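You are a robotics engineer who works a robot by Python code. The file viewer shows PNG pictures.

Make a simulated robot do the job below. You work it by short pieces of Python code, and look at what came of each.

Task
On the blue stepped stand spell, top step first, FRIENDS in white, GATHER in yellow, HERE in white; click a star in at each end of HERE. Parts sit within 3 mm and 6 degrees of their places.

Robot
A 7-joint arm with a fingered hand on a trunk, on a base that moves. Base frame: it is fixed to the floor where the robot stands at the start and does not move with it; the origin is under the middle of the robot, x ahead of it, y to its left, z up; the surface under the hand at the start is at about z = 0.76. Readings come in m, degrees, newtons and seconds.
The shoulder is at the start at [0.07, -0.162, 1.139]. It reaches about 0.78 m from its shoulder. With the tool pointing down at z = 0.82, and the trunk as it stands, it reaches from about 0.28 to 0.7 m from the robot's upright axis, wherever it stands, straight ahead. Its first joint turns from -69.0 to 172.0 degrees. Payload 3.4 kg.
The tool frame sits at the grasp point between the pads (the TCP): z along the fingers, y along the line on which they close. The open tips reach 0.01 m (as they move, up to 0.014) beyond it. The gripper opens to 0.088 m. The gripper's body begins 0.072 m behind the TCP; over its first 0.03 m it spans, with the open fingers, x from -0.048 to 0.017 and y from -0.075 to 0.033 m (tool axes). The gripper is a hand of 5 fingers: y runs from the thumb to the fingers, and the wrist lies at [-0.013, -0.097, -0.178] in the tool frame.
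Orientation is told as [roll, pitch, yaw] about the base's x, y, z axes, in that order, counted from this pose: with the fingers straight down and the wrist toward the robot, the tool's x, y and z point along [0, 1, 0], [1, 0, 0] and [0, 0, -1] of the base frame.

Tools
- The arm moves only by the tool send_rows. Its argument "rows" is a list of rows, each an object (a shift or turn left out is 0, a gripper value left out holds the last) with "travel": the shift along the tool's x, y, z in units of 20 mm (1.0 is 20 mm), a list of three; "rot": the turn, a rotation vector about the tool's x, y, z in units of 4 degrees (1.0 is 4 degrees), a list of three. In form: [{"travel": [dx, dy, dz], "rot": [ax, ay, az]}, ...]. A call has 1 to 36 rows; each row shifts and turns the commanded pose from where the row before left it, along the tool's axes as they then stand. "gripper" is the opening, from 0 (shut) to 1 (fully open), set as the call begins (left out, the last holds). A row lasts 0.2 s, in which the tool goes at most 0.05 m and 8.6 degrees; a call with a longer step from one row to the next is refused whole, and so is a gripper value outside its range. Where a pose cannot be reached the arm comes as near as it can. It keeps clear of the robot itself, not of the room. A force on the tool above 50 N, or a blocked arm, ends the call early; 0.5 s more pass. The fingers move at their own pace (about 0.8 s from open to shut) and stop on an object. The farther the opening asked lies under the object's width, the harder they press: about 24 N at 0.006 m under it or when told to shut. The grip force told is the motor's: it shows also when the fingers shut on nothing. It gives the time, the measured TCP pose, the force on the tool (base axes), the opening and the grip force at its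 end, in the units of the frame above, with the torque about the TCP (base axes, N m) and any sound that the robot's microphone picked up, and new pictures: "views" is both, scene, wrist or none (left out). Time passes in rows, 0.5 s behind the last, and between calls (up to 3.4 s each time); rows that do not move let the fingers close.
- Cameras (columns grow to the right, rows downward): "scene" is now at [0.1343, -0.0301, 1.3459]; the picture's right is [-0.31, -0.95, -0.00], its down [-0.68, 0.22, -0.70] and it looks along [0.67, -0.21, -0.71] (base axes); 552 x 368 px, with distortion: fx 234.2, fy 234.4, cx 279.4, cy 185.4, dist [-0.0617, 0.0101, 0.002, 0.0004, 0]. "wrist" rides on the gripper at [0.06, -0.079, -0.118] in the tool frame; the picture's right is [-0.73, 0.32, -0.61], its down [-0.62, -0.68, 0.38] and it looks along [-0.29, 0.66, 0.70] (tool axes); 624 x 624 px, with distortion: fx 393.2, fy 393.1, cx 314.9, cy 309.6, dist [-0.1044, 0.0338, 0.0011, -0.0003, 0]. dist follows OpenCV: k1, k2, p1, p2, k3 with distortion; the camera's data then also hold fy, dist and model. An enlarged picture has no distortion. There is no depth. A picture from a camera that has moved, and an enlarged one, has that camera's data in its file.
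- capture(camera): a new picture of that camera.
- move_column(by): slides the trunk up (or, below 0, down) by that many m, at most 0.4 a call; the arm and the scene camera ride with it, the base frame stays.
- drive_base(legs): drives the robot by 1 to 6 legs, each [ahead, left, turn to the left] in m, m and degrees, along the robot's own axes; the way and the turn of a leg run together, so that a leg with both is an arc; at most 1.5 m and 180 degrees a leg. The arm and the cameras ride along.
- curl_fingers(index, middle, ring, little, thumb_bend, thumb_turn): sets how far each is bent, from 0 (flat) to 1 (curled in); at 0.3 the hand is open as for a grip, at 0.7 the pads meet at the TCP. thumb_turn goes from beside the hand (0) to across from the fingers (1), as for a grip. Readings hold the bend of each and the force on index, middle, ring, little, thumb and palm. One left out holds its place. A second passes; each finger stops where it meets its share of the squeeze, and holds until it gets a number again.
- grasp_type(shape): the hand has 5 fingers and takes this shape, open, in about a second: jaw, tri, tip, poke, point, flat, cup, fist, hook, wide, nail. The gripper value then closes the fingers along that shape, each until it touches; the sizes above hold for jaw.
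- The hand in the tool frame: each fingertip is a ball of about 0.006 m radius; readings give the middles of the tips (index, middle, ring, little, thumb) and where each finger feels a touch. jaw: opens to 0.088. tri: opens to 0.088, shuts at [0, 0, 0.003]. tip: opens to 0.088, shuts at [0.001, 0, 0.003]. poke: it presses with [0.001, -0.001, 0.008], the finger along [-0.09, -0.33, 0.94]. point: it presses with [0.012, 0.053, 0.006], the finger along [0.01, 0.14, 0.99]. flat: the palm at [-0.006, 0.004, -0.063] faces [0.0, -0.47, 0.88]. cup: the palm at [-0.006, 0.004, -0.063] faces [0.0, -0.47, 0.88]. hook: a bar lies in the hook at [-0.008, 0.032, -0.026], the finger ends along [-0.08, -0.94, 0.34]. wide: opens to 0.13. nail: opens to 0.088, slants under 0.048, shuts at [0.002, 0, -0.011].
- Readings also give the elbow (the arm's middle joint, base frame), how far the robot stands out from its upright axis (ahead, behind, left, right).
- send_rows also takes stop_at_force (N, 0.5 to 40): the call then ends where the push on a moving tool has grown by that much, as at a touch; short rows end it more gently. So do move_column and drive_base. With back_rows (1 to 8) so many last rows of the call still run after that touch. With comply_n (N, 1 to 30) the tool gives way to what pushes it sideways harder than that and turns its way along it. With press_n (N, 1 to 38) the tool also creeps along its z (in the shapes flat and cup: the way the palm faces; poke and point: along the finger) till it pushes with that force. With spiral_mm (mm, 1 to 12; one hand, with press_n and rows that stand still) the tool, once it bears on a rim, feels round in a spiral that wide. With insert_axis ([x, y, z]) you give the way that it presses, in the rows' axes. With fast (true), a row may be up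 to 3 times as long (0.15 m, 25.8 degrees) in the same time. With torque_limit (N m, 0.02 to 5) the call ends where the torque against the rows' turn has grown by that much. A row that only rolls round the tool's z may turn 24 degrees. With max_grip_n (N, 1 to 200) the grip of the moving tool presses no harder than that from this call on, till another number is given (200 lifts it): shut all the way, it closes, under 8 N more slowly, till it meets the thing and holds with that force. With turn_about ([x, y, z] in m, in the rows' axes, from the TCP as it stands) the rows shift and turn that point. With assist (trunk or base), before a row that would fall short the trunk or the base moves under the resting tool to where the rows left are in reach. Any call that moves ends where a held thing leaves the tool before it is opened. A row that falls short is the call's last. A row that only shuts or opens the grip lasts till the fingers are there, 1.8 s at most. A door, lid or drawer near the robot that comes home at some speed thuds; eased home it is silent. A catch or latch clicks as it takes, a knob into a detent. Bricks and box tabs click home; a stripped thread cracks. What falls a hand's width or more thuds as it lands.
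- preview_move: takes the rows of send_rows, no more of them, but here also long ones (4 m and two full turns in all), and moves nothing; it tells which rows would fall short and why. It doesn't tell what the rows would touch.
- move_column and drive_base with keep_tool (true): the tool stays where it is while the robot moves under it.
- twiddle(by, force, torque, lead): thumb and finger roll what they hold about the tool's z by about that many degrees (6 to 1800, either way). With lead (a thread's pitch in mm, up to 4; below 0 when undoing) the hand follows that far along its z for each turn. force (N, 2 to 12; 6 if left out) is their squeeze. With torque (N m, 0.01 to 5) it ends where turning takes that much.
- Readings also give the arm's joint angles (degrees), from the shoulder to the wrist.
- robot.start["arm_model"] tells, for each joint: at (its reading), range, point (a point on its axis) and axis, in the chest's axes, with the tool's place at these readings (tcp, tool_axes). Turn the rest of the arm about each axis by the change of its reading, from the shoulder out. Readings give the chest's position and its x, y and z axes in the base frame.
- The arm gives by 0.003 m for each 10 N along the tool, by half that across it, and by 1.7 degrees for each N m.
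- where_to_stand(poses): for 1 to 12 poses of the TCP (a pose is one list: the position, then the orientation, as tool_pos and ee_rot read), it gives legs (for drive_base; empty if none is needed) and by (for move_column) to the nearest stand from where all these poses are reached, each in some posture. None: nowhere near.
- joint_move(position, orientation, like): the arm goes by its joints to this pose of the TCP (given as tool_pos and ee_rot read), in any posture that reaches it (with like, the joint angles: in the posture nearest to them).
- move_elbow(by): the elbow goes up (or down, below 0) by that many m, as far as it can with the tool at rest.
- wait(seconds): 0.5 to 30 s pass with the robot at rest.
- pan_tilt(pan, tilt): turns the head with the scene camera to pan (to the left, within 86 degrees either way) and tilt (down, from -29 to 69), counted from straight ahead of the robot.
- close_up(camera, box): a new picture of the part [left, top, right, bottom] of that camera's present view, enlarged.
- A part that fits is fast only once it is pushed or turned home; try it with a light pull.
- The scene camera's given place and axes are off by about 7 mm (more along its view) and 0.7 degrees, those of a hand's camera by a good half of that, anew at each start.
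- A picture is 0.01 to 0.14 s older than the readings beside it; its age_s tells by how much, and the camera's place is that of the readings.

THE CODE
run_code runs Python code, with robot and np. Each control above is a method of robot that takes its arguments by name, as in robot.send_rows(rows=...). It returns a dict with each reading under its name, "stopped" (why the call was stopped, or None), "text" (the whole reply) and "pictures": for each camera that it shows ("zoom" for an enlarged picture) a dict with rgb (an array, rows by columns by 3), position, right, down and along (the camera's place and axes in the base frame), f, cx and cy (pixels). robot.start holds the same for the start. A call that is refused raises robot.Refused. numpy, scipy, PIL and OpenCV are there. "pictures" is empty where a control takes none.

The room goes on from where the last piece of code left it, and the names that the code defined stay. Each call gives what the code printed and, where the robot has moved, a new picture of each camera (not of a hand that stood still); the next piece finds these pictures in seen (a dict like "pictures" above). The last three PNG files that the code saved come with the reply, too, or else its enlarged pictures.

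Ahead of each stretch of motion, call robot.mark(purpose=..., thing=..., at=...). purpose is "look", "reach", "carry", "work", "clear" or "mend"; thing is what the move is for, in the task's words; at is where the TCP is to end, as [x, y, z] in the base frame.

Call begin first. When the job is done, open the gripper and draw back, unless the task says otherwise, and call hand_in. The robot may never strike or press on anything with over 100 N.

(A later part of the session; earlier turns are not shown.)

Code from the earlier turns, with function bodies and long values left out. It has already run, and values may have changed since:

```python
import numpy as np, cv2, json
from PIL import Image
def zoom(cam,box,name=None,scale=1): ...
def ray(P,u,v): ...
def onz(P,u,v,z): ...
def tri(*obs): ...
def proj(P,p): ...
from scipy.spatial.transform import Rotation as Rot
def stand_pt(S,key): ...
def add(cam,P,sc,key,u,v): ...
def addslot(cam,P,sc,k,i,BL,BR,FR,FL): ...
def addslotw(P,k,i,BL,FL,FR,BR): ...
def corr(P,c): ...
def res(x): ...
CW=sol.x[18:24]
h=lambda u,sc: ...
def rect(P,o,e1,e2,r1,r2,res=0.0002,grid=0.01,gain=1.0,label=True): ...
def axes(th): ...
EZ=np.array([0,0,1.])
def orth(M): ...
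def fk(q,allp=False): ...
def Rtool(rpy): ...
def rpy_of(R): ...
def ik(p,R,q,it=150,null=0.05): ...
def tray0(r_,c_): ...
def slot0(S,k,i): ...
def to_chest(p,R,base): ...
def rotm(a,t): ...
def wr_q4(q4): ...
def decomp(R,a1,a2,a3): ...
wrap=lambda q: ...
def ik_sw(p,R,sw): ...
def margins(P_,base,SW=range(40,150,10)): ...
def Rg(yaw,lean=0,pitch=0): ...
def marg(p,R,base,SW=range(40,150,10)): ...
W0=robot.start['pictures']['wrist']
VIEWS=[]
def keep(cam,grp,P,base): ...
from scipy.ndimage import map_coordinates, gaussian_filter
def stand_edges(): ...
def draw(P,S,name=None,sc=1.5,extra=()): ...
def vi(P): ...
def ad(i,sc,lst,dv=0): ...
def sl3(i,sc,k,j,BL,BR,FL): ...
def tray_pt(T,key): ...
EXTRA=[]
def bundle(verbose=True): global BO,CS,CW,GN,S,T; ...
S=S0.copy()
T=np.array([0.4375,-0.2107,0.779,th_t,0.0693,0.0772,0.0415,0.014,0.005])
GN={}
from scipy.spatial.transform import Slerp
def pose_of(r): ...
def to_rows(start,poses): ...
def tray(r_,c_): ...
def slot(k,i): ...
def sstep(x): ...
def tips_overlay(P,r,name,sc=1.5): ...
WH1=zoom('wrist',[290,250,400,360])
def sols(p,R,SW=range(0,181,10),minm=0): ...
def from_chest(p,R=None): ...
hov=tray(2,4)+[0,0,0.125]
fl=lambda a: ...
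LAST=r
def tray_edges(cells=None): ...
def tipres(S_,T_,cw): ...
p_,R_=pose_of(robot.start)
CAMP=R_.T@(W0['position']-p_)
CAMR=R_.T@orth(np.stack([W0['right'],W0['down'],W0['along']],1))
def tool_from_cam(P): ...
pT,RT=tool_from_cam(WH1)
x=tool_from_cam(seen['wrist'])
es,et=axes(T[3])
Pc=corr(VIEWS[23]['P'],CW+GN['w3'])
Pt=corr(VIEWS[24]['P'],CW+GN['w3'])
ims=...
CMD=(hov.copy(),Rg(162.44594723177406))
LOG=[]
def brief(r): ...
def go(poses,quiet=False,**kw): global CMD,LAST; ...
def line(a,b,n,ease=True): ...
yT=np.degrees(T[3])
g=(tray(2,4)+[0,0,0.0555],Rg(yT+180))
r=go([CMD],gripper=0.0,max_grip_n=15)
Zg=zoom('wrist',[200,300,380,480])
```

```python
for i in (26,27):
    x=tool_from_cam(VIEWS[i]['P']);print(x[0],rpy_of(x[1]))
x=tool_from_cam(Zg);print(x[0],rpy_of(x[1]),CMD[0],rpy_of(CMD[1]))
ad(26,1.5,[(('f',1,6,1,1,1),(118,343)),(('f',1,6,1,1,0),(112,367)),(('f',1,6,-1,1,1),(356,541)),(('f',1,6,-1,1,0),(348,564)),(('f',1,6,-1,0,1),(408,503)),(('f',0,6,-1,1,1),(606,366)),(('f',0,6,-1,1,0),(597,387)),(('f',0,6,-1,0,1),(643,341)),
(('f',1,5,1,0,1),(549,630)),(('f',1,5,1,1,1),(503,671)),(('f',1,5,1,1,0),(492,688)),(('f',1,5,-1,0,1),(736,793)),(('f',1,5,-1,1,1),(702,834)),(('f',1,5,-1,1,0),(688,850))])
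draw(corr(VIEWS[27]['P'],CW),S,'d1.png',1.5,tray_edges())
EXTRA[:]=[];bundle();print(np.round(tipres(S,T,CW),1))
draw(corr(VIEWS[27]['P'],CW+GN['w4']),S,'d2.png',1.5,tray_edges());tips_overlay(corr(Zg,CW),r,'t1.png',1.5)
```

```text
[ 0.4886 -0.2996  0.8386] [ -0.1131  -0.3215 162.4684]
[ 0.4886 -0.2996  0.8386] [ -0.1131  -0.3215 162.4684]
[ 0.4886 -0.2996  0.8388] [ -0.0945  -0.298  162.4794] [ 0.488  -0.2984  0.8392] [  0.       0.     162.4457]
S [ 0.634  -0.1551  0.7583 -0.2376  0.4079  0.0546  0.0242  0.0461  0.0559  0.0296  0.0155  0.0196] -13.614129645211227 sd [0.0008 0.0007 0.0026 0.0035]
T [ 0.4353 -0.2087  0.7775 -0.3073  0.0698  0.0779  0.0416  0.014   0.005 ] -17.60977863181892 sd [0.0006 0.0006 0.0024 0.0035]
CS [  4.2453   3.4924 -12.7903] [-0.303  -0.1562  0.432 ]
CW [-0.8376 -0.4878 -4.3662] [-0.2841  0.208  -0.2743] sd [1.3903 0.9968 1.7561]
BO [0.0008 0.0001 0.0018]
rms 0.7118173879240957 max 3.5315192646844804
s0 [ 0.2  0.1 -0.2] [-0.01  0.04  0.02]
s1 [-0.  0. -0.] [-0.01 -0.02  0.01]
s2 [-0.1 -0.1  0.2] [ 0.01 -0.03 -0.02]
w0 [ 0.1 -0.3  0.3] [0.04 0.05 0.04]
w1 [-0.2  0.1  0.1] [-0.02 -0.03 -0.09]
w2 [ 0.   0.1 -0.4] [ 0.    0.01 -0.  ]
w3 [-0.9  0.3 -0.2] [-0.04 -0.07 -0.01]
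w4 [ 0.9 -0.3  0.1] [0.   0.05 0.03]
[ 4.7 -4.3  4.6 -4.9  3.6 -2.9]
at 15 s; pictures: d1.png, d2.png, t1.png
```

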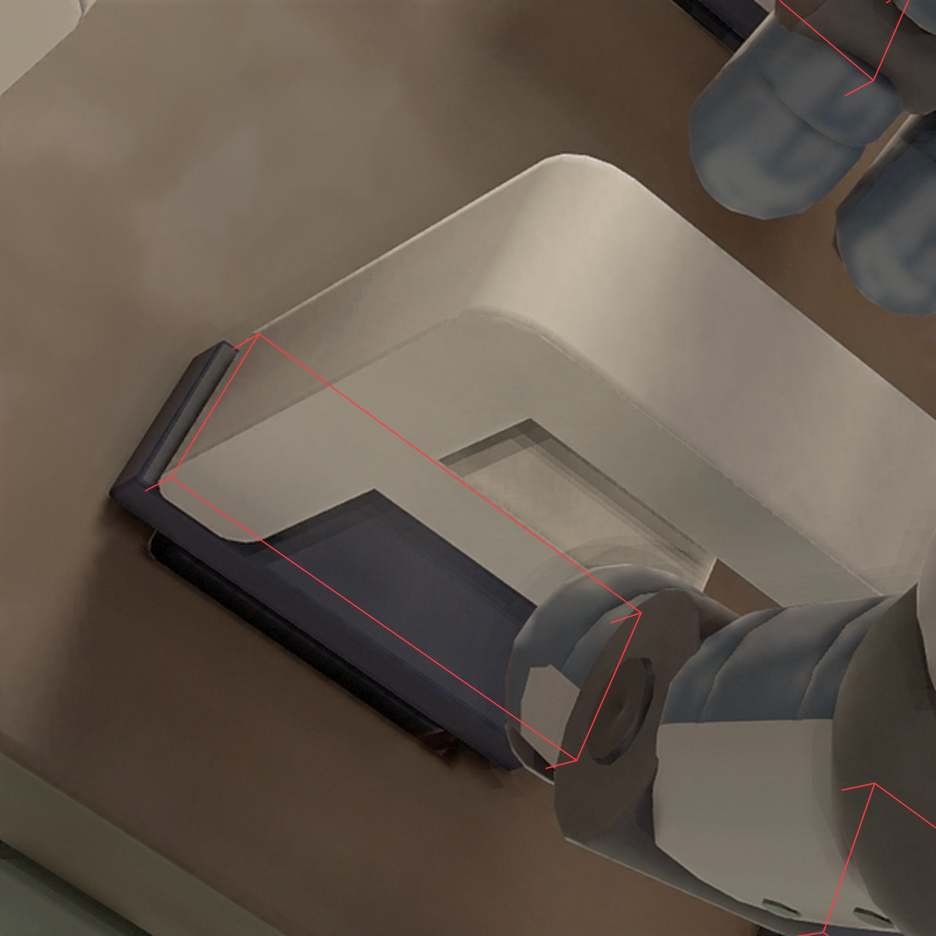

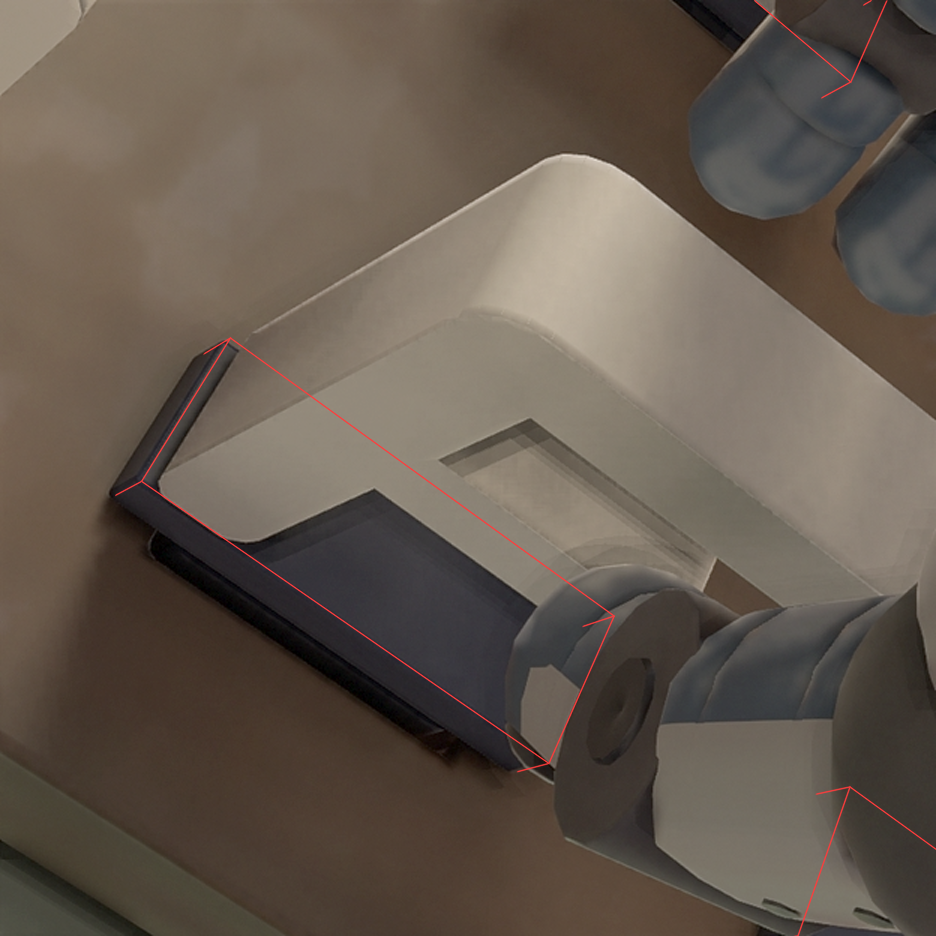

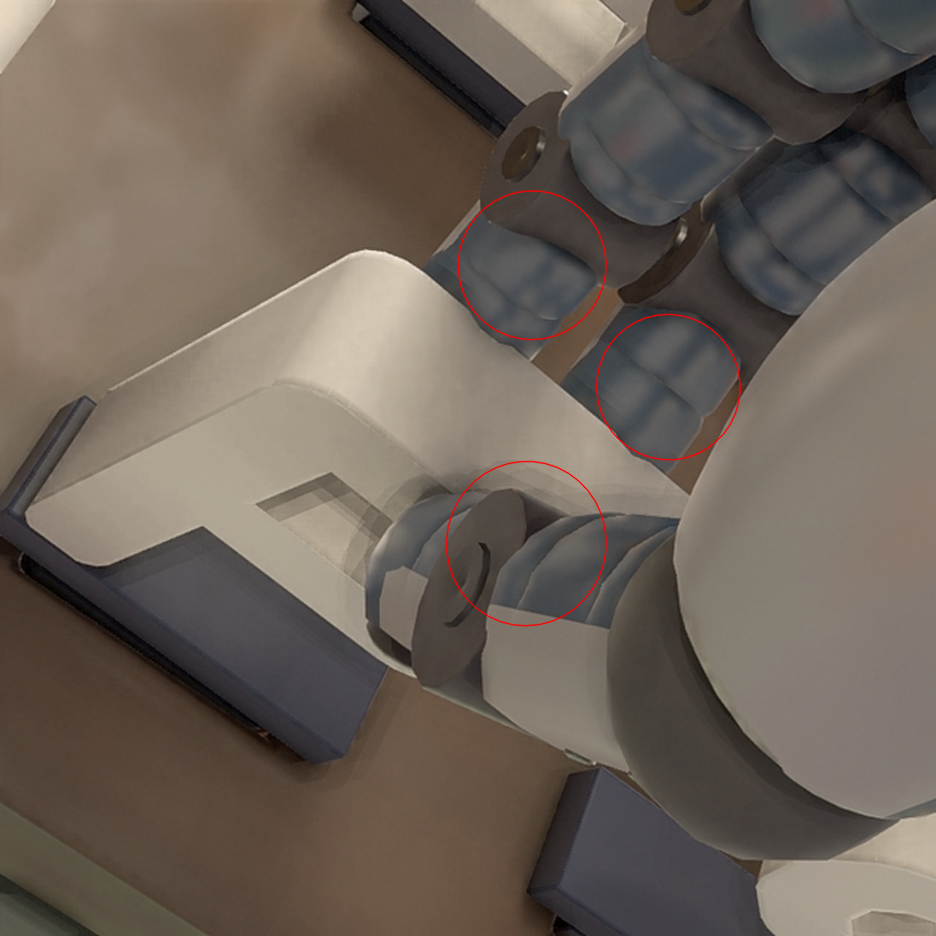

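```python
CAMP=np.array([0.060,-0.079,-0.118])
def meanR(*Rs): return Rot.from_matrix(list(Rs)).mean().as_matrix()
def fixcam(P,r,cmd=None):
    p,R=pose_of(r);pc,Rc=tool_from_cam(P);R=meanR(R,Rc)
    p=0.7*p+0.3*pc if cmd is None else 0.45*p+0.4*cmd[0]+0.15*pc
    Q=dict(P);Q['position']=p+R@CAMP;Q['right'],Q['down'],Q['along']=(R@CAMR).T;return Q
r3={'tool_pos':[0.4939,-0.2996,0.902],'ee_rot':[-0.1,-0.2,162.5]}
for i in (23,24,25): VIEWS[i]['P']=fixcam(VIEWS[i]['P'],r3,(hov,))
for i in (26,27): VIEWS[i]['P']=fixcam(VIEWS[i]['P'],LOG[0][1],LOG[0][0])
def tips_overlay(P,r,name,sc=1.5):
    p,R=tool_from_cam(P);P=corr(P,CW);im=cv2.resize((255*(P['rgb']/255.)**0.7).astype(np.uint8),None,fx=sc,fy=sc,interpolation=cv2.INTER_CUBIC)
    for t in np.array(r['fingertips'])[[0,1,4]]:
        c=p+R@t;d=c-P['position'];d/=np.linalg.norm(d);e1=np.cross(d,EZ);e1/=np.linalg.norm(e1);e2=np.cross(d,e1)
        pts=[c+0.006*(np.cos(a)*e1+np.sin(a)*e2) for a in np.linspace(0,2*np.pi,40)]
        cv2.polylines(im,[(((proj(P,pts)+0.5)*sc-0.5)*16).astype(np.int32)],True,(255,0,0),1,cv2.LINE_AA,4)
    Image.fromarray(im).save(name)
pT,RT=tool_from_cam(WH1)
ad(27,1.5,[(('f',2,4,1,0,1),(224,341)),(('f',2,4,1,1,1),(136,483)),(('f',2,4,1,1,0),(110,493))])
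p27,R27=tool_from_cam(VIEWS[27]['P'])
def tipres(S_,T_,cw):
    r=[]
    for P,(pp,RR),t,uv,sg in [(WH1,(pT,RT),[0.0068,0.049,0.0022],(197,271),0.0007),(WH1,(pT,RT),[-0.0071,0.0496,0.0027],(311,374),0.0007),(VIEWS[27]['P'],(p27,R27),[0.0071,0.0196,0.0025],(h(770,1.5),h(135,1.5)),0.0007)]:
        c=pp+RR@t;r+=list((proj(corr(P,cw),c)[0]-uv)*np.linalg.norm(c-P['position'])/P['f']/sg)
    return r
EXTRA[:]=[];bundle();print(np.round(tipres(S,T,CW),1))
EXTRA[:]=[tipres];bundle();print(np.round(tipres(S,T,CW),1))
tips_overlay(Zg,r,'t1.png',1.5);tips_overlay(VIEWS[27]['P'],LOG[0][1],'t2.png',1.5)
```

```text
S [ 0.634  -0.1549  0.7588 -0.2376  0.4075  0.0546  0.0242  0.0461  0.0559  0.0296  0.0155  0.0196] -13.615601484814315 sd [0.0008 0.0007 0.0026 0.0035]
T [ 0.4355 -0.2084  0.7778 -0.3076  0.0698  0.0779  0.0415  0.014   0.005 ] -17.624320635615696 sd [0.0006 0.0006 0.0024 0.0035]
CS [  4.0727   3.5803 -12.5878] [-0.2854 -0.1575  0.4295]
CW [-0.9876 -0.6841 -4.3749] [-0.2733  0.2069 -0.2859] sd [1.3898 0.996  1.7544]
BO [0.0009 0.0002 0.0016]
rms 0.7085401273642142 max 3.568385852207676
s0 [ 0.2  0.1 -0.3] [-0.01  0.04  0.02]
s1 [-0.  0. -0.] [-0.01 -0.02  0.01]
s2 [-0.1 -0.1  0.2] [ 0.01 -0.02 -0.02]
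w0 [ 0.1 -0.3  0.3] [0.04 0.05 0.05]
w1 [-0.2  0.1  0.1] [-0.02 -0.03 -0.09]
w2 [ 0.   0.1 -0.4] [-0.    0.01  0.01]
w3 [-0.5  0.1 -0.1] [-0.02 -0.05 -0.  ]
w4 [ 0.5 -0.   0.1] [-0.01  0.02  0.  ]
[ 3.9 -3.8  3.8 -4.3  3.7 -3.3]
S [ 0.6337 -0.1548  0.7633 -0.2358  0.4076  0.0546  0.0242  0.0461  0.0559  0.0296  0.0155  0.0196] -13.508991332519242 sd [0.0008 0.0007 0.0014 0.0033]
T [ 0.4351 -0.2087  0.7825 -0.3057  0.0698  0.0779  0.0416  0.0139  0.005 ] -17.51452512533359 sd [0.0006 0.0006 0.001  0.0033]
CS [  4.5876   0.9064 -16.5383] [-0.3123 -0.2166  0.3388]
CW [ 1.7348 -2.8929 -7.7713] [-0.2348  0.1686 -0.3771] sd [0.497  0.5484 0.9214]
BO [ 0.0009 -0.0003  0.0014]
rms 0.7090104645353035 max 3.59262692562042
s0 [ 0.1 -0.1 -0.1] [0.02 0.02 0.03]
s1 [-0.1  0.1 -0.1] [-0.02 -0.02  0.  ]
s2 [-0.   0.   0.1] [-0.01 -0.   -0.02]
w0 [ 0.1 -0.1  0.2] [0.03 0.04 0.05]
w1 [-0.2  0.1  0. ] [-0.02 -0.04 -0.09]
w2 [ 0.1  0.3 -0.3] [-0.02  0.02  0.01]
w3 [-0.4  0.2 -0.1] [-0.03 -0.04 -0.01]
w4 [0.5 0.1 0.1] [-0.02  0.03  0.  ]
[ 0.2 -0.4 -0.2 -1.1  0.1 -0.5]
at 15 s; pictures: t1.png, t2.png
```

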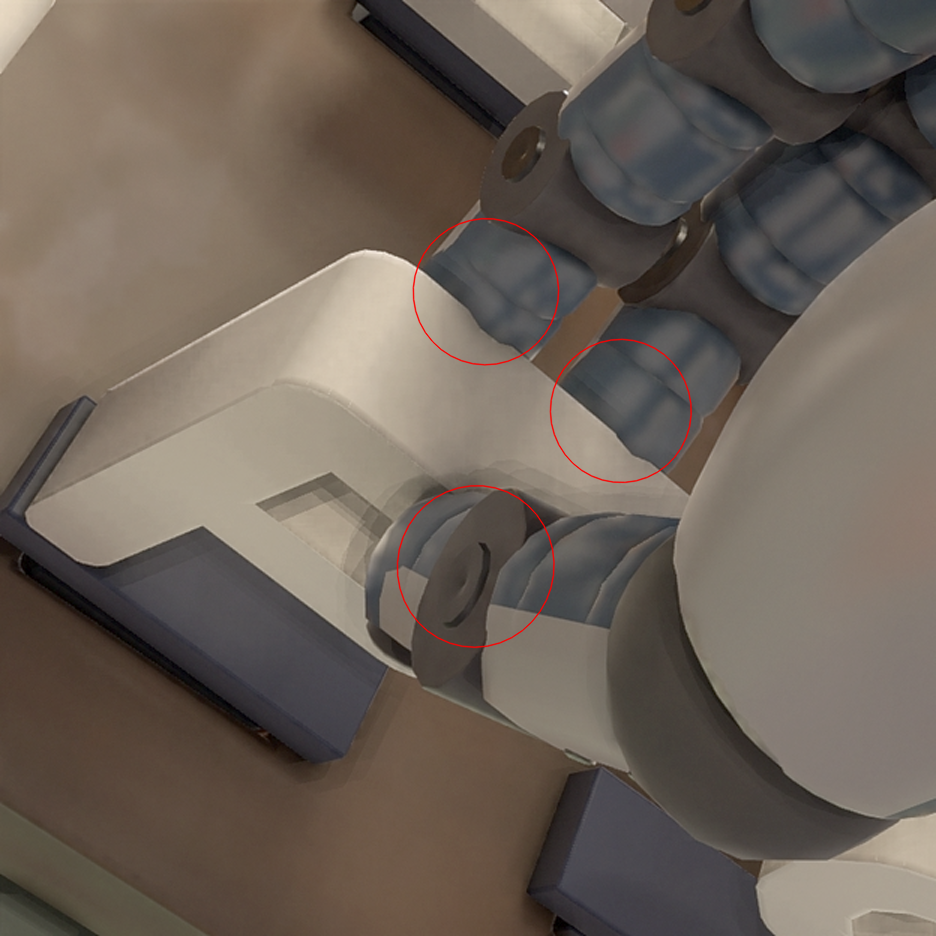

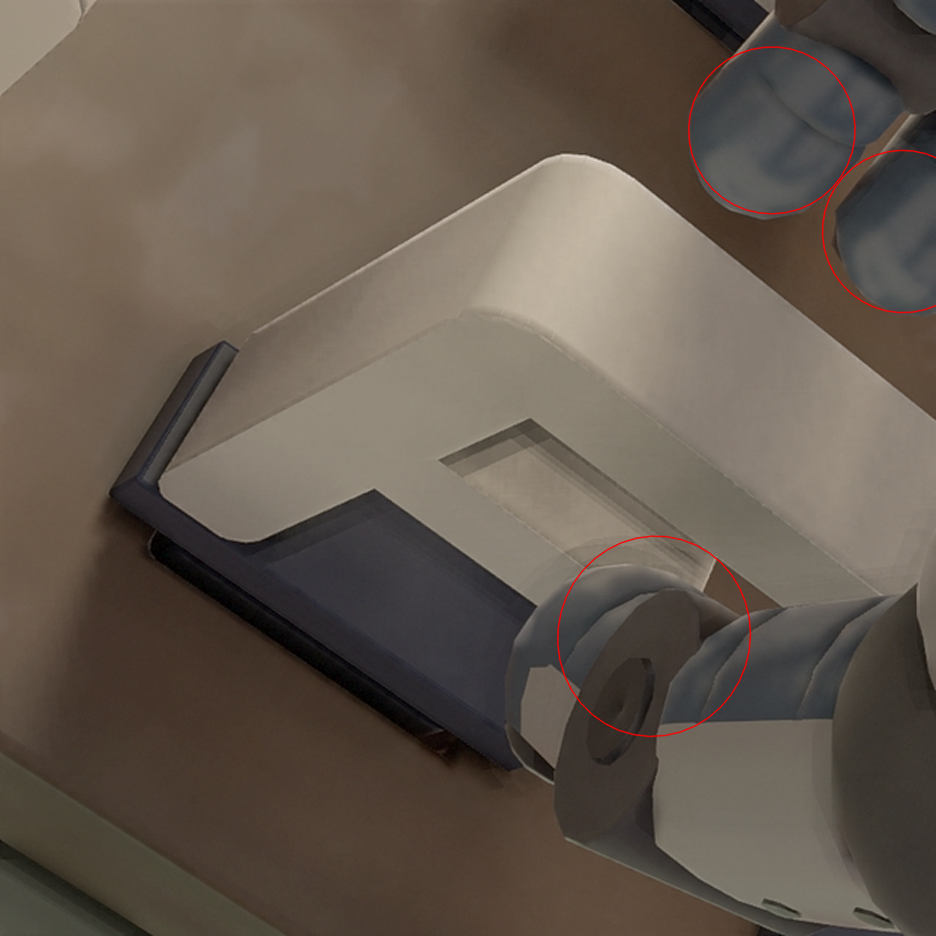

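```python
def rounded(pts,rad):
    "dense polyline through pts with rounded corners"
    pts=[np.array(p,float) for p in pts];out=[pts[0]]
    rad=np.broadcast_to(rad,(max(len(pts)-2,0),2)) if np.ndim(rad)!=1 else np.array([[x,x] for x in rad])
    for i in range(1,len(pts)-1):
        a,b,c=pts[i-1],pts[i],pts[i+1];la,lc=np.linalg.norm(a-b),np.linalg.norm(c-b)
        ra=min(rad[i-1][0],la*(0.5 if i>1 else 1));rc=min(rad[i-1][1],lc*(0.5 if i<len(pts)-2 else 1))
        A=b+(a-b)*ra/max(la,1e-9);C=b+(c-b)*rc/max(lc,1e-9)
        out+=[(1-t)**2*A+2*t*(1-t)*b+t*t*C for t in np.linspace(0,1,25)]
    out.append(pts[-1]);out=np.array(out)
    d=np.r_[0,np.cumsum(np.linalg.norm(np.diff(out,axis=0),axis=1))];s=np.linspace(0,d[-1],400)
    return np.stack([np.interp(s,d,out[:,k]) for k in range(3)],1),s
def timed(P,s,Rfun,vmax=0.042,acc=0.011,wmax=8.0,v0=0.006,v1=0.004):
    Rs=[Rfun(x) for x in s];ds=s[1]-s[0]
    dw=np.degrees((Rot.from_matrix(Rs[:-1]).inv()*Rot.from_matrix(Rs[1:])).magnitude())
    v=np.minimum(vmax,wmax*ds/np.maximum(dw,1e-9))
    Tn=np.diff(P,axis=0);Tn/=np.linalg.norm(Tn,axis=1)[:,None];k=np.r_[0,np.linalg.norm(np.diff(Tn,axis=0),axis=1)/ds]
    v=np.minimum(v,np.sqrt(0.02/np.maximum(gaussian_filter(k,4),1e-6)))
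    v[0]=min(v[0],v0);v[-1]=min(v[-1],v1)
    for i in range(1,len(v)): v[i]=min(v[i],np.sqrt(v[i-1]**2+2*acc*ds))
    for i in range(len(v)-2,-1,-1): v[i]=min(v[i],np.sqrt(v[i+1]**2+2*acc*0.7*ds))
    t=np.r_[0,np.cumsum(ds/v)];n=int(np.ceil(t[-1]));ss=np.interp(np.linspace(0,t[-1],n+1)[1:],t,s)
    return [(np.array([np.interp(x,s,P[:,k]) for k in range(3)]),Rfun(x)) for x in ss]
def slerpf(Ra,Rb,s0,s1):
    sl=Slerp([0,1],Rot.from_matrix([Ra,Rb]))
    def f(x):
        u=np.clip((x-s0)/(s1-s0),0,1);return sl(0.6*u+0.4*sstep(u)).as_matrix()
    return f
yT=np.degrees(T[3]);yS=np.degrees(S[3]);esS,etS=axes(S[3]);es,et=axes(T[3])
end=slot(2,0)+[0,0,0.085]+etS*0.001
P,s=rounded([CMD[0],np.r_[CMD[0][:2],0.965],np.r_[end[:2],0.985],end],[(0.06,0.08),(0.06,0.02)])
path=timed(P,s,slerpf(CMD[1],Rg(yS),0.075,s[-1]-0.03))
print(len(path));print(np.array([np.r_[p,rpy_of(R)[2]] for p,R in path]))
print(robot.preview_move(rows=to_rows(CMD,path))['text'])
```

```text
28
[[  0.488   -0.2984   0.8495 162.4457]
 [  0.488   -0.2984   0.8706 162.4457]
 [  0.488   -0.2984   0.9024 162.4457]
 [  0.492   -0.2949   0.9323 157.3323]
 [  0.5035  -0.2846   0.9516 149.349 ]
 [  0.518   -0.2718   0.9618 141.3658]
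 [  0.5324  -0.259    0.9667 133.3824]
 [  0.5464  -0.2466   0.9687 125.3992]
 [  0.5597  -0.2348   0.9696 117.416 ]
 [  0.5725  -0.2234   0.9704 109.4328]
 [  0.5849  -0.2124   0.9712 101.4495]
 [  0.5971  -0.2016   0.972   93.4662]
 [  0.6091  -0.1909   0.9728  85.4829]
 [  0.621   -0.1803   0.9735  77.4997]
 [  0.6329  -0.1698   0.9743  69.5164]
 [  0.6448  -0.1592   0.9751  61.5331]
 [  0.6568  -0.1485   0.9759  53.5498]
 [  0.669   -0.1377   0.9766  45.5666]
 [  0.6816  -0.1265   0.9774  37.5833]
 [  0.6945  -0.1151   0.9783  29.6   ]
 [  0.7079  -0.1031   0.9791  21.6167]
 [  0.7221  -0.0905   0.9801  13.6335]
 [  0.7373  -0.077    0.981    5.6502]
 [  0.7541  -0.0621   0.9821  -2.3331]
 [  0.7733  -0.045    0.9822 -10.2248]
 [  0.7893  -0.0308   0.9786 -13.509 ]
 [  0.7979  -0.0232   0.9709 -13.509 ]
 [  0.7991  -0.0222   0.9647 -13.509 ]]
every row is in reach
fingertips at the last pose, as now bent (base frame): [[0.81, -0.016, 0.962], [0.806, -0.032, 0.962], [0.788, -0.041, 1.015], [0.785, -0.05, 1.021], [0.787, -0.019, 0.963]]
at 15 s; pictures: scene, wrist
```

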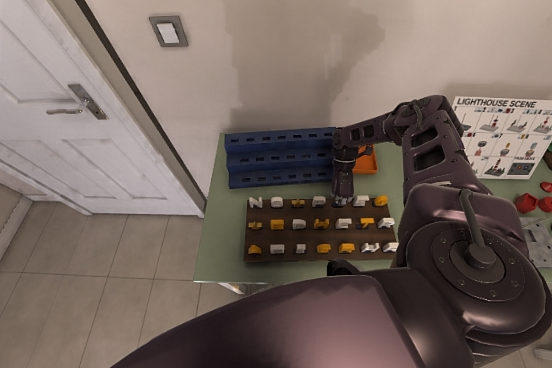

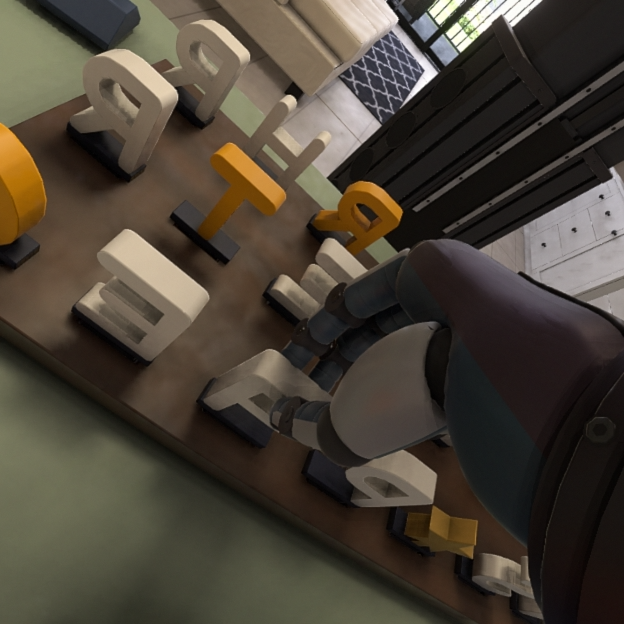

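```python
path2=[(CMD[0]+[0,0,0.004],CMD[1]),(CMD[0]+[0,0,0.014],CMD[1])]+path[1:]
robot.mark(purpose='carry',thing='white F',at=fl(end))
r=go(path2)
n0=len(VIEWS);print(n0)
for box in ([140,300,340,500],[0,200,260,460]): keep('w','w5',fixcam(zoom('wrist',box),r,CMD),1)
draw(corr(VIEWS[n0]['P'],CW),S,'d1.png',1.5);draw(corr(VIEWS[n0+1]['P'],CW),S,'d2.png',1.5);
```

```text
t=21.9 pos [ 0.7982 -0.0199  0.9628] rot [ -0.1   0.1 -13.5] err(mm) [-0.9  2.3 -1.9] F [-0.1, -0.1, -0.1] w 0.0082 gf 14.9 ff [7.3, 6.7, 0.1, 0.1, 14.0, 0.0] stop None
    wrist_torque: [-0.01, 0.0, 0.04]
    fingertips: [[0.0078, 0.0082, 0.0031], [-0.0079, 0.0091, 0.0033], [-0.0208, -0.004, -0.0547], [-0.0304, -0.0061, -0.0589], [-0.0003, -0.0117, 0.0017]]
    touch: [[0.0076, 0.0051, 0.0031], [-0.0079, 0.005, 0.0031], -, -, [0.0005, -0.0084, 0.0016]]
    joint angles: [78.4, 9.6, -111.1, 45.9, 57.9, -49.4, 76.5]
    joints allow a turn about the tool's z of: [20.0, -30.0]
28
at 22 s; pictures: scene, wrist, d1.png, d2.png
```

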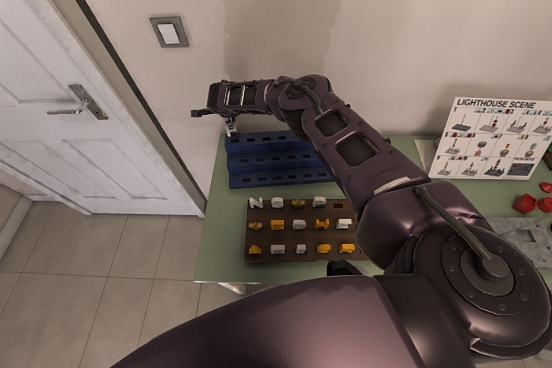

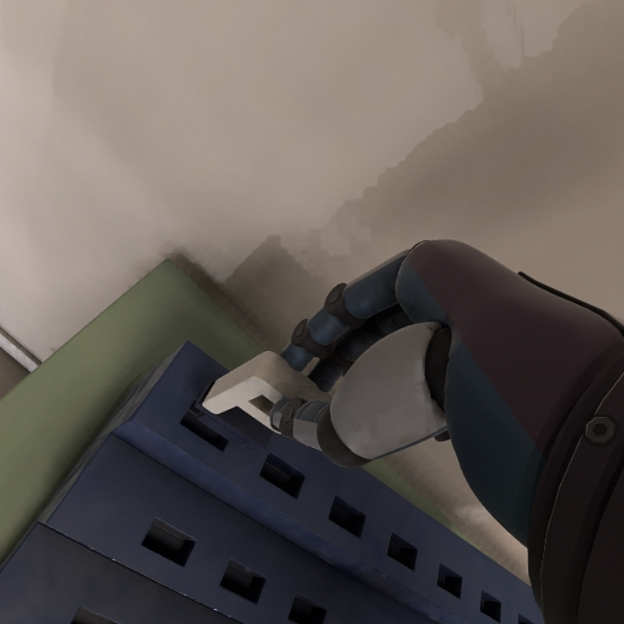

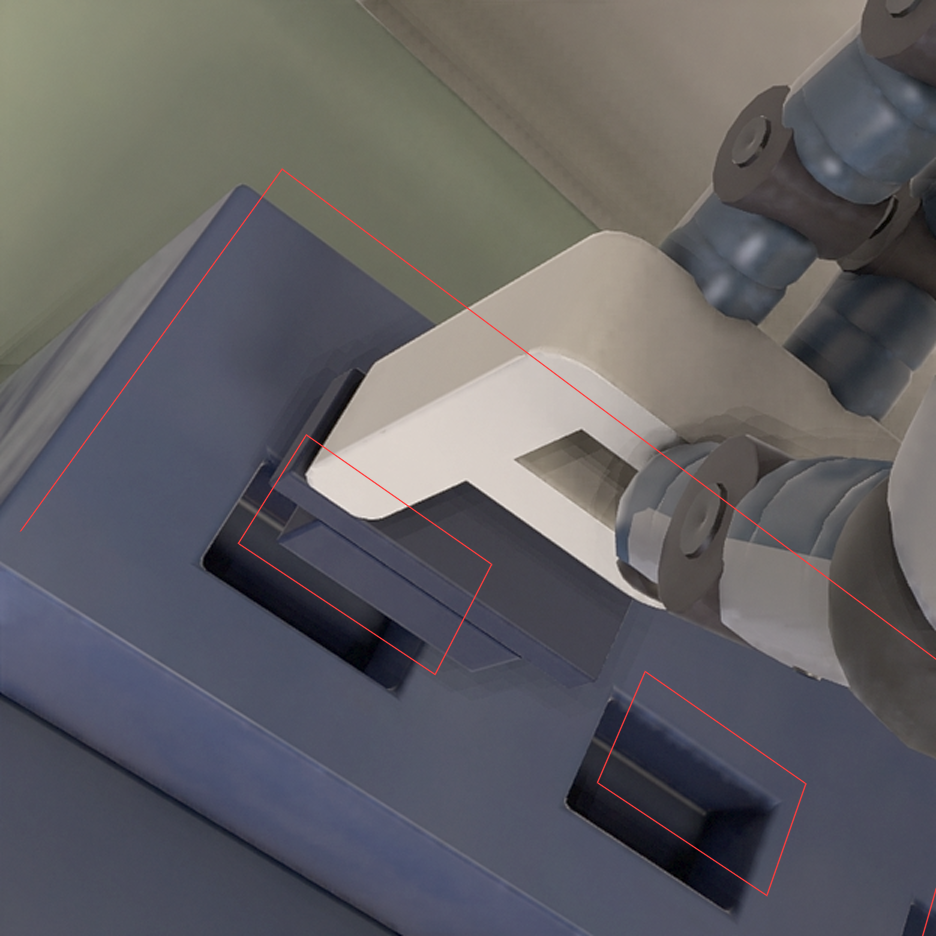

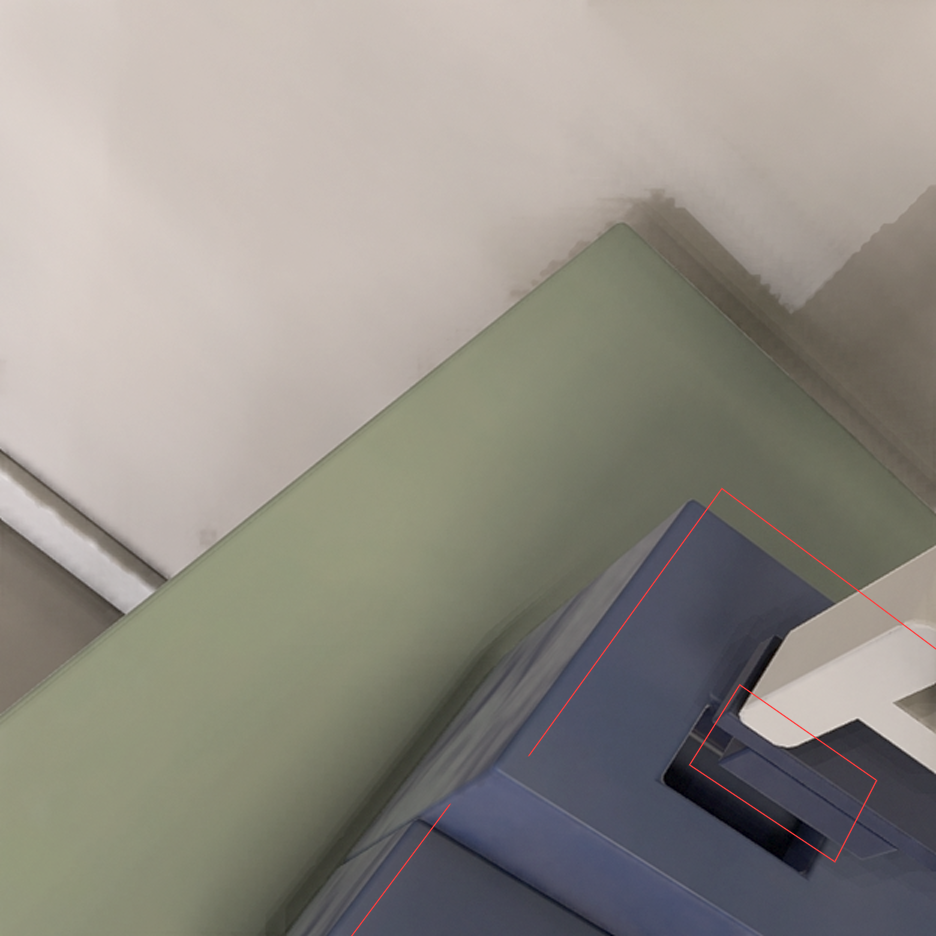

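```python
r=robot.wait(seconds=0.5);LAST=r;brief(r);print(r['chest position'],r['chest axes'])
raw=zoom('wrist',[0,400,330,624]);x=tool_from_cam(raw);print(x[0],rpy_of(x[1]))
x=tool_from_cam(VIEWS[28]['P']);print(x[0],rpy_of(x[1]))
fx=fixcam(raw,r)
for i in (28,29):
    for k in ('position','right','down','along'): VIEWS[i]['P'][k]=fx[k]
keep('w','w5',fx,1);keep('w','w5',fixcam(zoom('wrist',[310,460,540,624]),r),1)
ad(28,1.5,[(('c',2,-1,1),(243,183)),(('s',2,0,-1,0),(199,564)),(('s',2,0,1,0),(396,694)),(('s',2,0,-1,1),(264,461)),(('s',2,1,-1,1),(612,688)),(('s',2,1,1,1),(781,803)),(('s',2,1,-1,0),(564,805)),(('s',2,1,1,0),(734,915))])
ad(29,1.5,[(('c',2,-1,1),(693,499)),(('c',2,-1,0),(496,771)),(('c',1,-1,1),(418,821))])
bundle();print(np.round(tipres(S,T,CW),1))
draw(corr(VIEWS[28]['P'],CW+GN['w5']),S,'d1.png',1.5);draw(corr(VIEWS[30]['P'],CW+GN['w5']),S,'d2.png',1.5);draw(corr(VIEWS[31]['P'],CW+GN['w5']),S,'d3.png',1.5);
```

```text
t=22.4 pos [ 0.7983 -0.0201  0.963 ] rot [ -0.1   0.1 -13.5] err(mm) [-0.8  2.1 -1.7] F [-0.7, 1.1, -0.4] w 0.0082 gf 15.2 ff [7.2, 6.7, 0.0, 0.1, 13.9, 0.0] stop None
    mean force: [-0.28, 0.29, 0.05]
    wrist_torque: [-0.04, 0.01, 0.0]
    fingertips: [[0.0078, 0.0082, 0.0031], [-0.0079, 0.0091, 0.0033], [-0.0208, -0.004, -0.0547], [-0.0304, -0.0061, -0.0589], [-0.0003, -0.0117, 0.0017]]
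    touch: [[0.0082, 0.0046, 0.0025], [-0.0086, 0.0055, 0.0027], -, -, [-0.0001, -0.0083, 0.002]]
    joint angles: [78.5, 9.6, -111.1, 46.0, 57.8, -49.4, 76.6]
[0.12, 0.0153, 1.3185] [[0.9976, 0.0694, -0.0014], [-0.0694, 0.9976, 0.0011], [0.0014, -0.001, 1.0]]
[ 0.7979 -0.0218  0.9624] [ -0.0018  -0.0381 -13.4652]
[ 0.7985 -0.0211  0.9635] [ -0.0575   0.0638 -13.4869]
S [ 0.6321 -0.1533  0.7618 -0.2274  0.4081  0.0547  0.0242  0.0461  0.0559  0.0296  0.0154  0.0197] -13.030685448102336 sd [0.0005 0.0004 0.0011 0.0023]
T [ 0.4337 -0.2088  0.7816 -0.2976  0.0699  0.0779  0.0416  0.014   0.0051] -17.05144007722893 sd [0.0004 0.0005 0.001  0.0024]
CS [  7.0727   1.4453 -17.2702] [-0.4124 -0.4428 -0.0244]
CW [ 2.2449 -2.4701 -7.211 ] [-0.0109 -0.0473 -0.6875] sd [0.4533 0.4516 0.8833]
BO [ 0.0003 -0.0005  0.0018]
rms 0.7713831112085408 max 5.0266658501726456
s0 [ 0.  -0.1 -0.1] [ 0.03 -0.02  0.05]
s1 [ 0.1  0.  -0. ] [-0.01  0.02  0.01]
s2 [-0.   0.1  0. ] [-0.03 -0.   -0.06]
w0 [-0.  -0.   0.2] [0.02 0.03 0.03]
w1 [-0.2  0.1  0.1] [-0.02 -0.04 -0.1 ]
w2 [-0.4  0.3 -0.5] [-0.   -0.06 -0.01]
w3 [-0.6  0.2  0. ] [-0.02 -0.05 -0.02]
w4 [0.3 0.1 0.1] [-0.02  0.01 -0.01]
w5 [ 0.9 -0.6 -0.1] [0.03 0.09 0.07]
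[ 0.5  0.   0.1 -0.5  0.2 -0.2]
at 22 s; pictures: scene, wrist, d1.png, d2.png, d3.png
```

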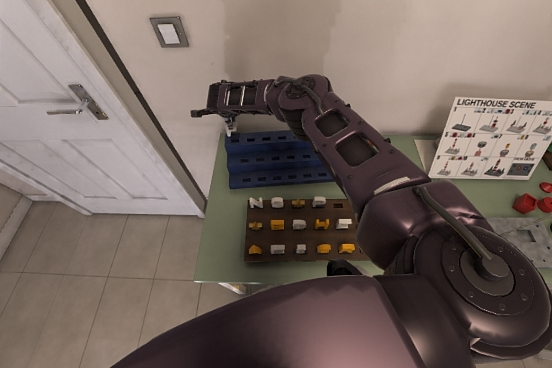

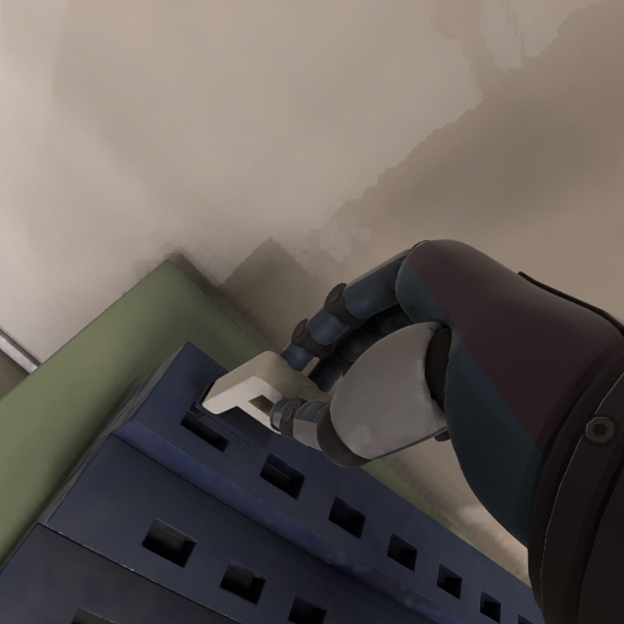

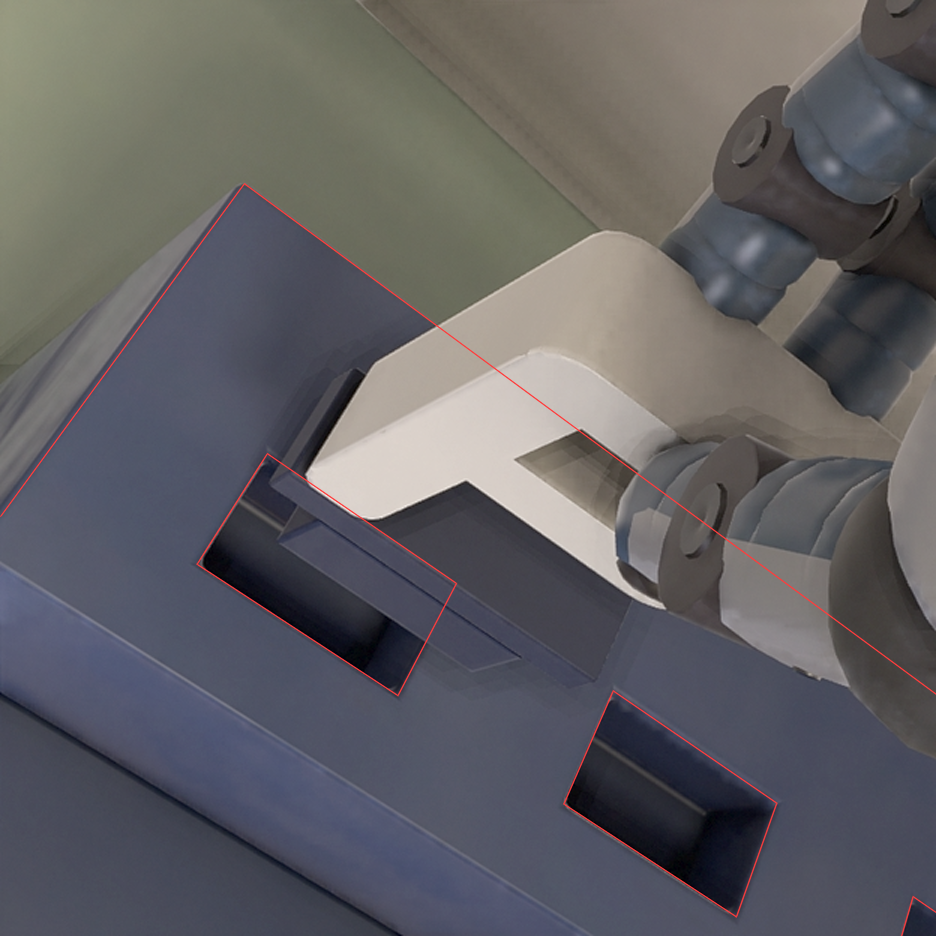

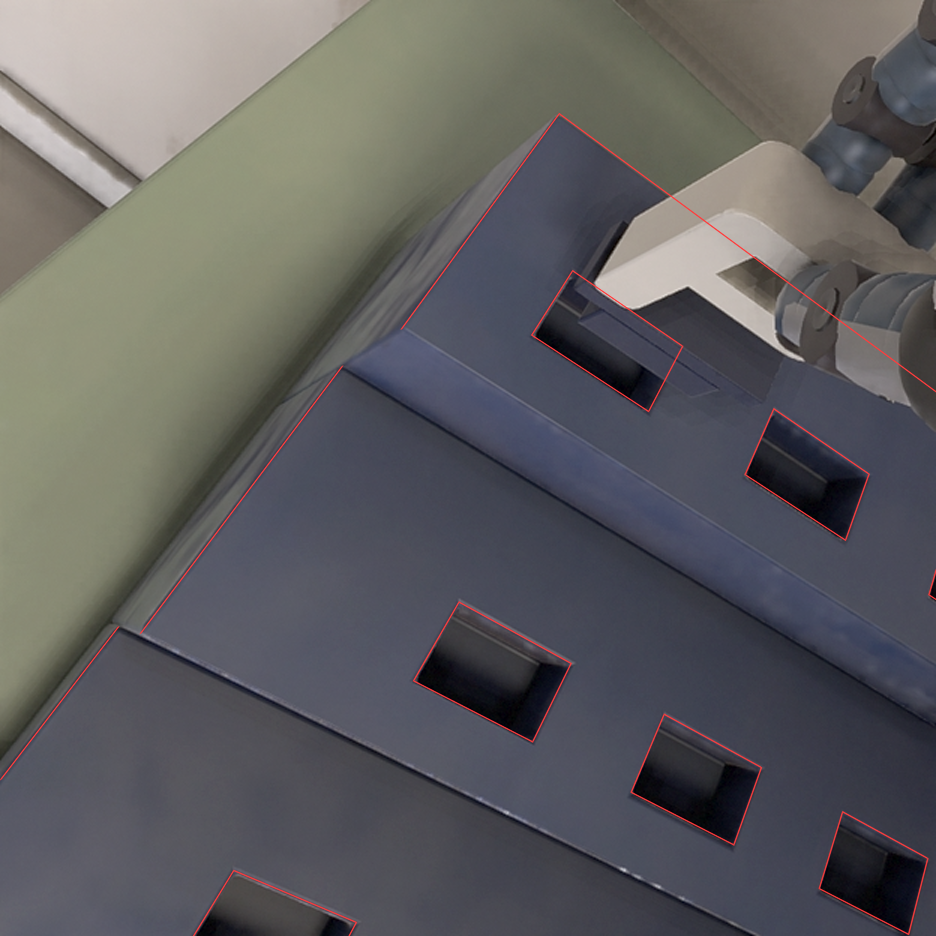

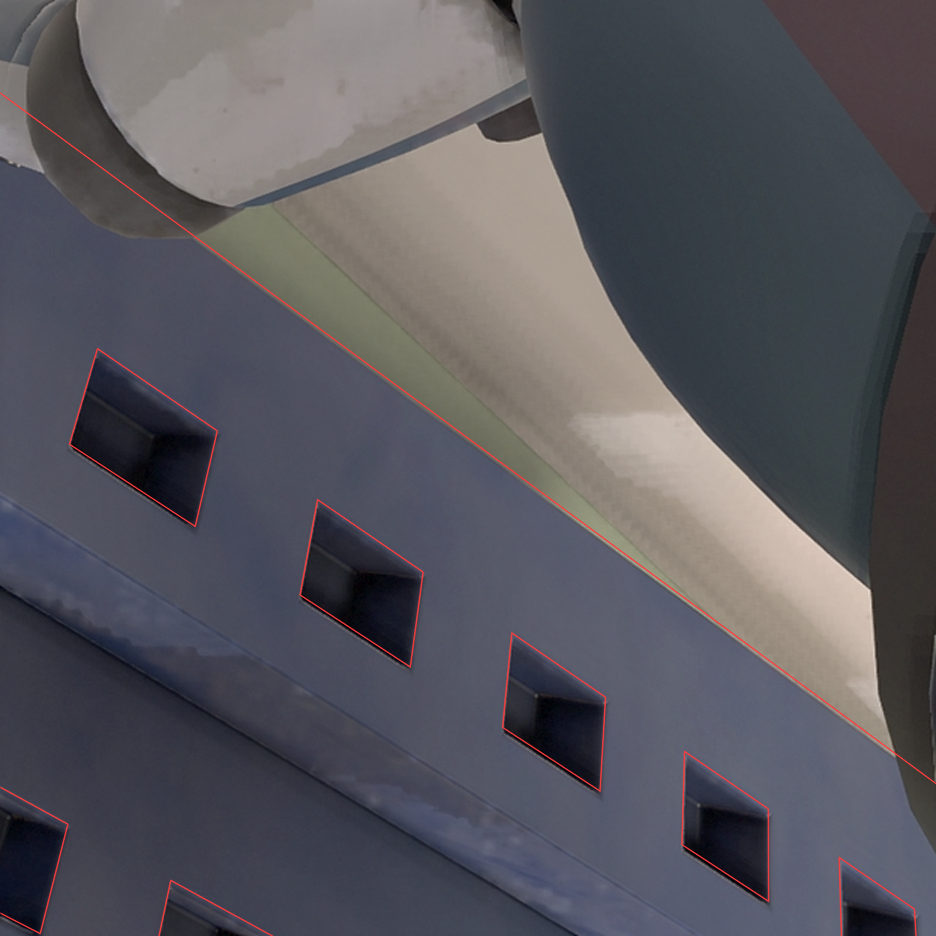

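```python
ZH=fixcam(zoom('wrist',[180,360,290,470]),r)
def show(P,name,sc=1.5,g=0.55):
    im=cv2.resize((255*(P['rgb']/255.)**g).astype(np.uint8),None,fx=sc,fy=sc,interpolation=cv2.INTER_CUBIC);Image.fromarray(im).save(name)
show(ZH,'d1.png')
ZS=zoom('scene',[205,105,265,150],'d2.png',2)
```

```text
at 22 s; pictures: d1.png, d2.png
```

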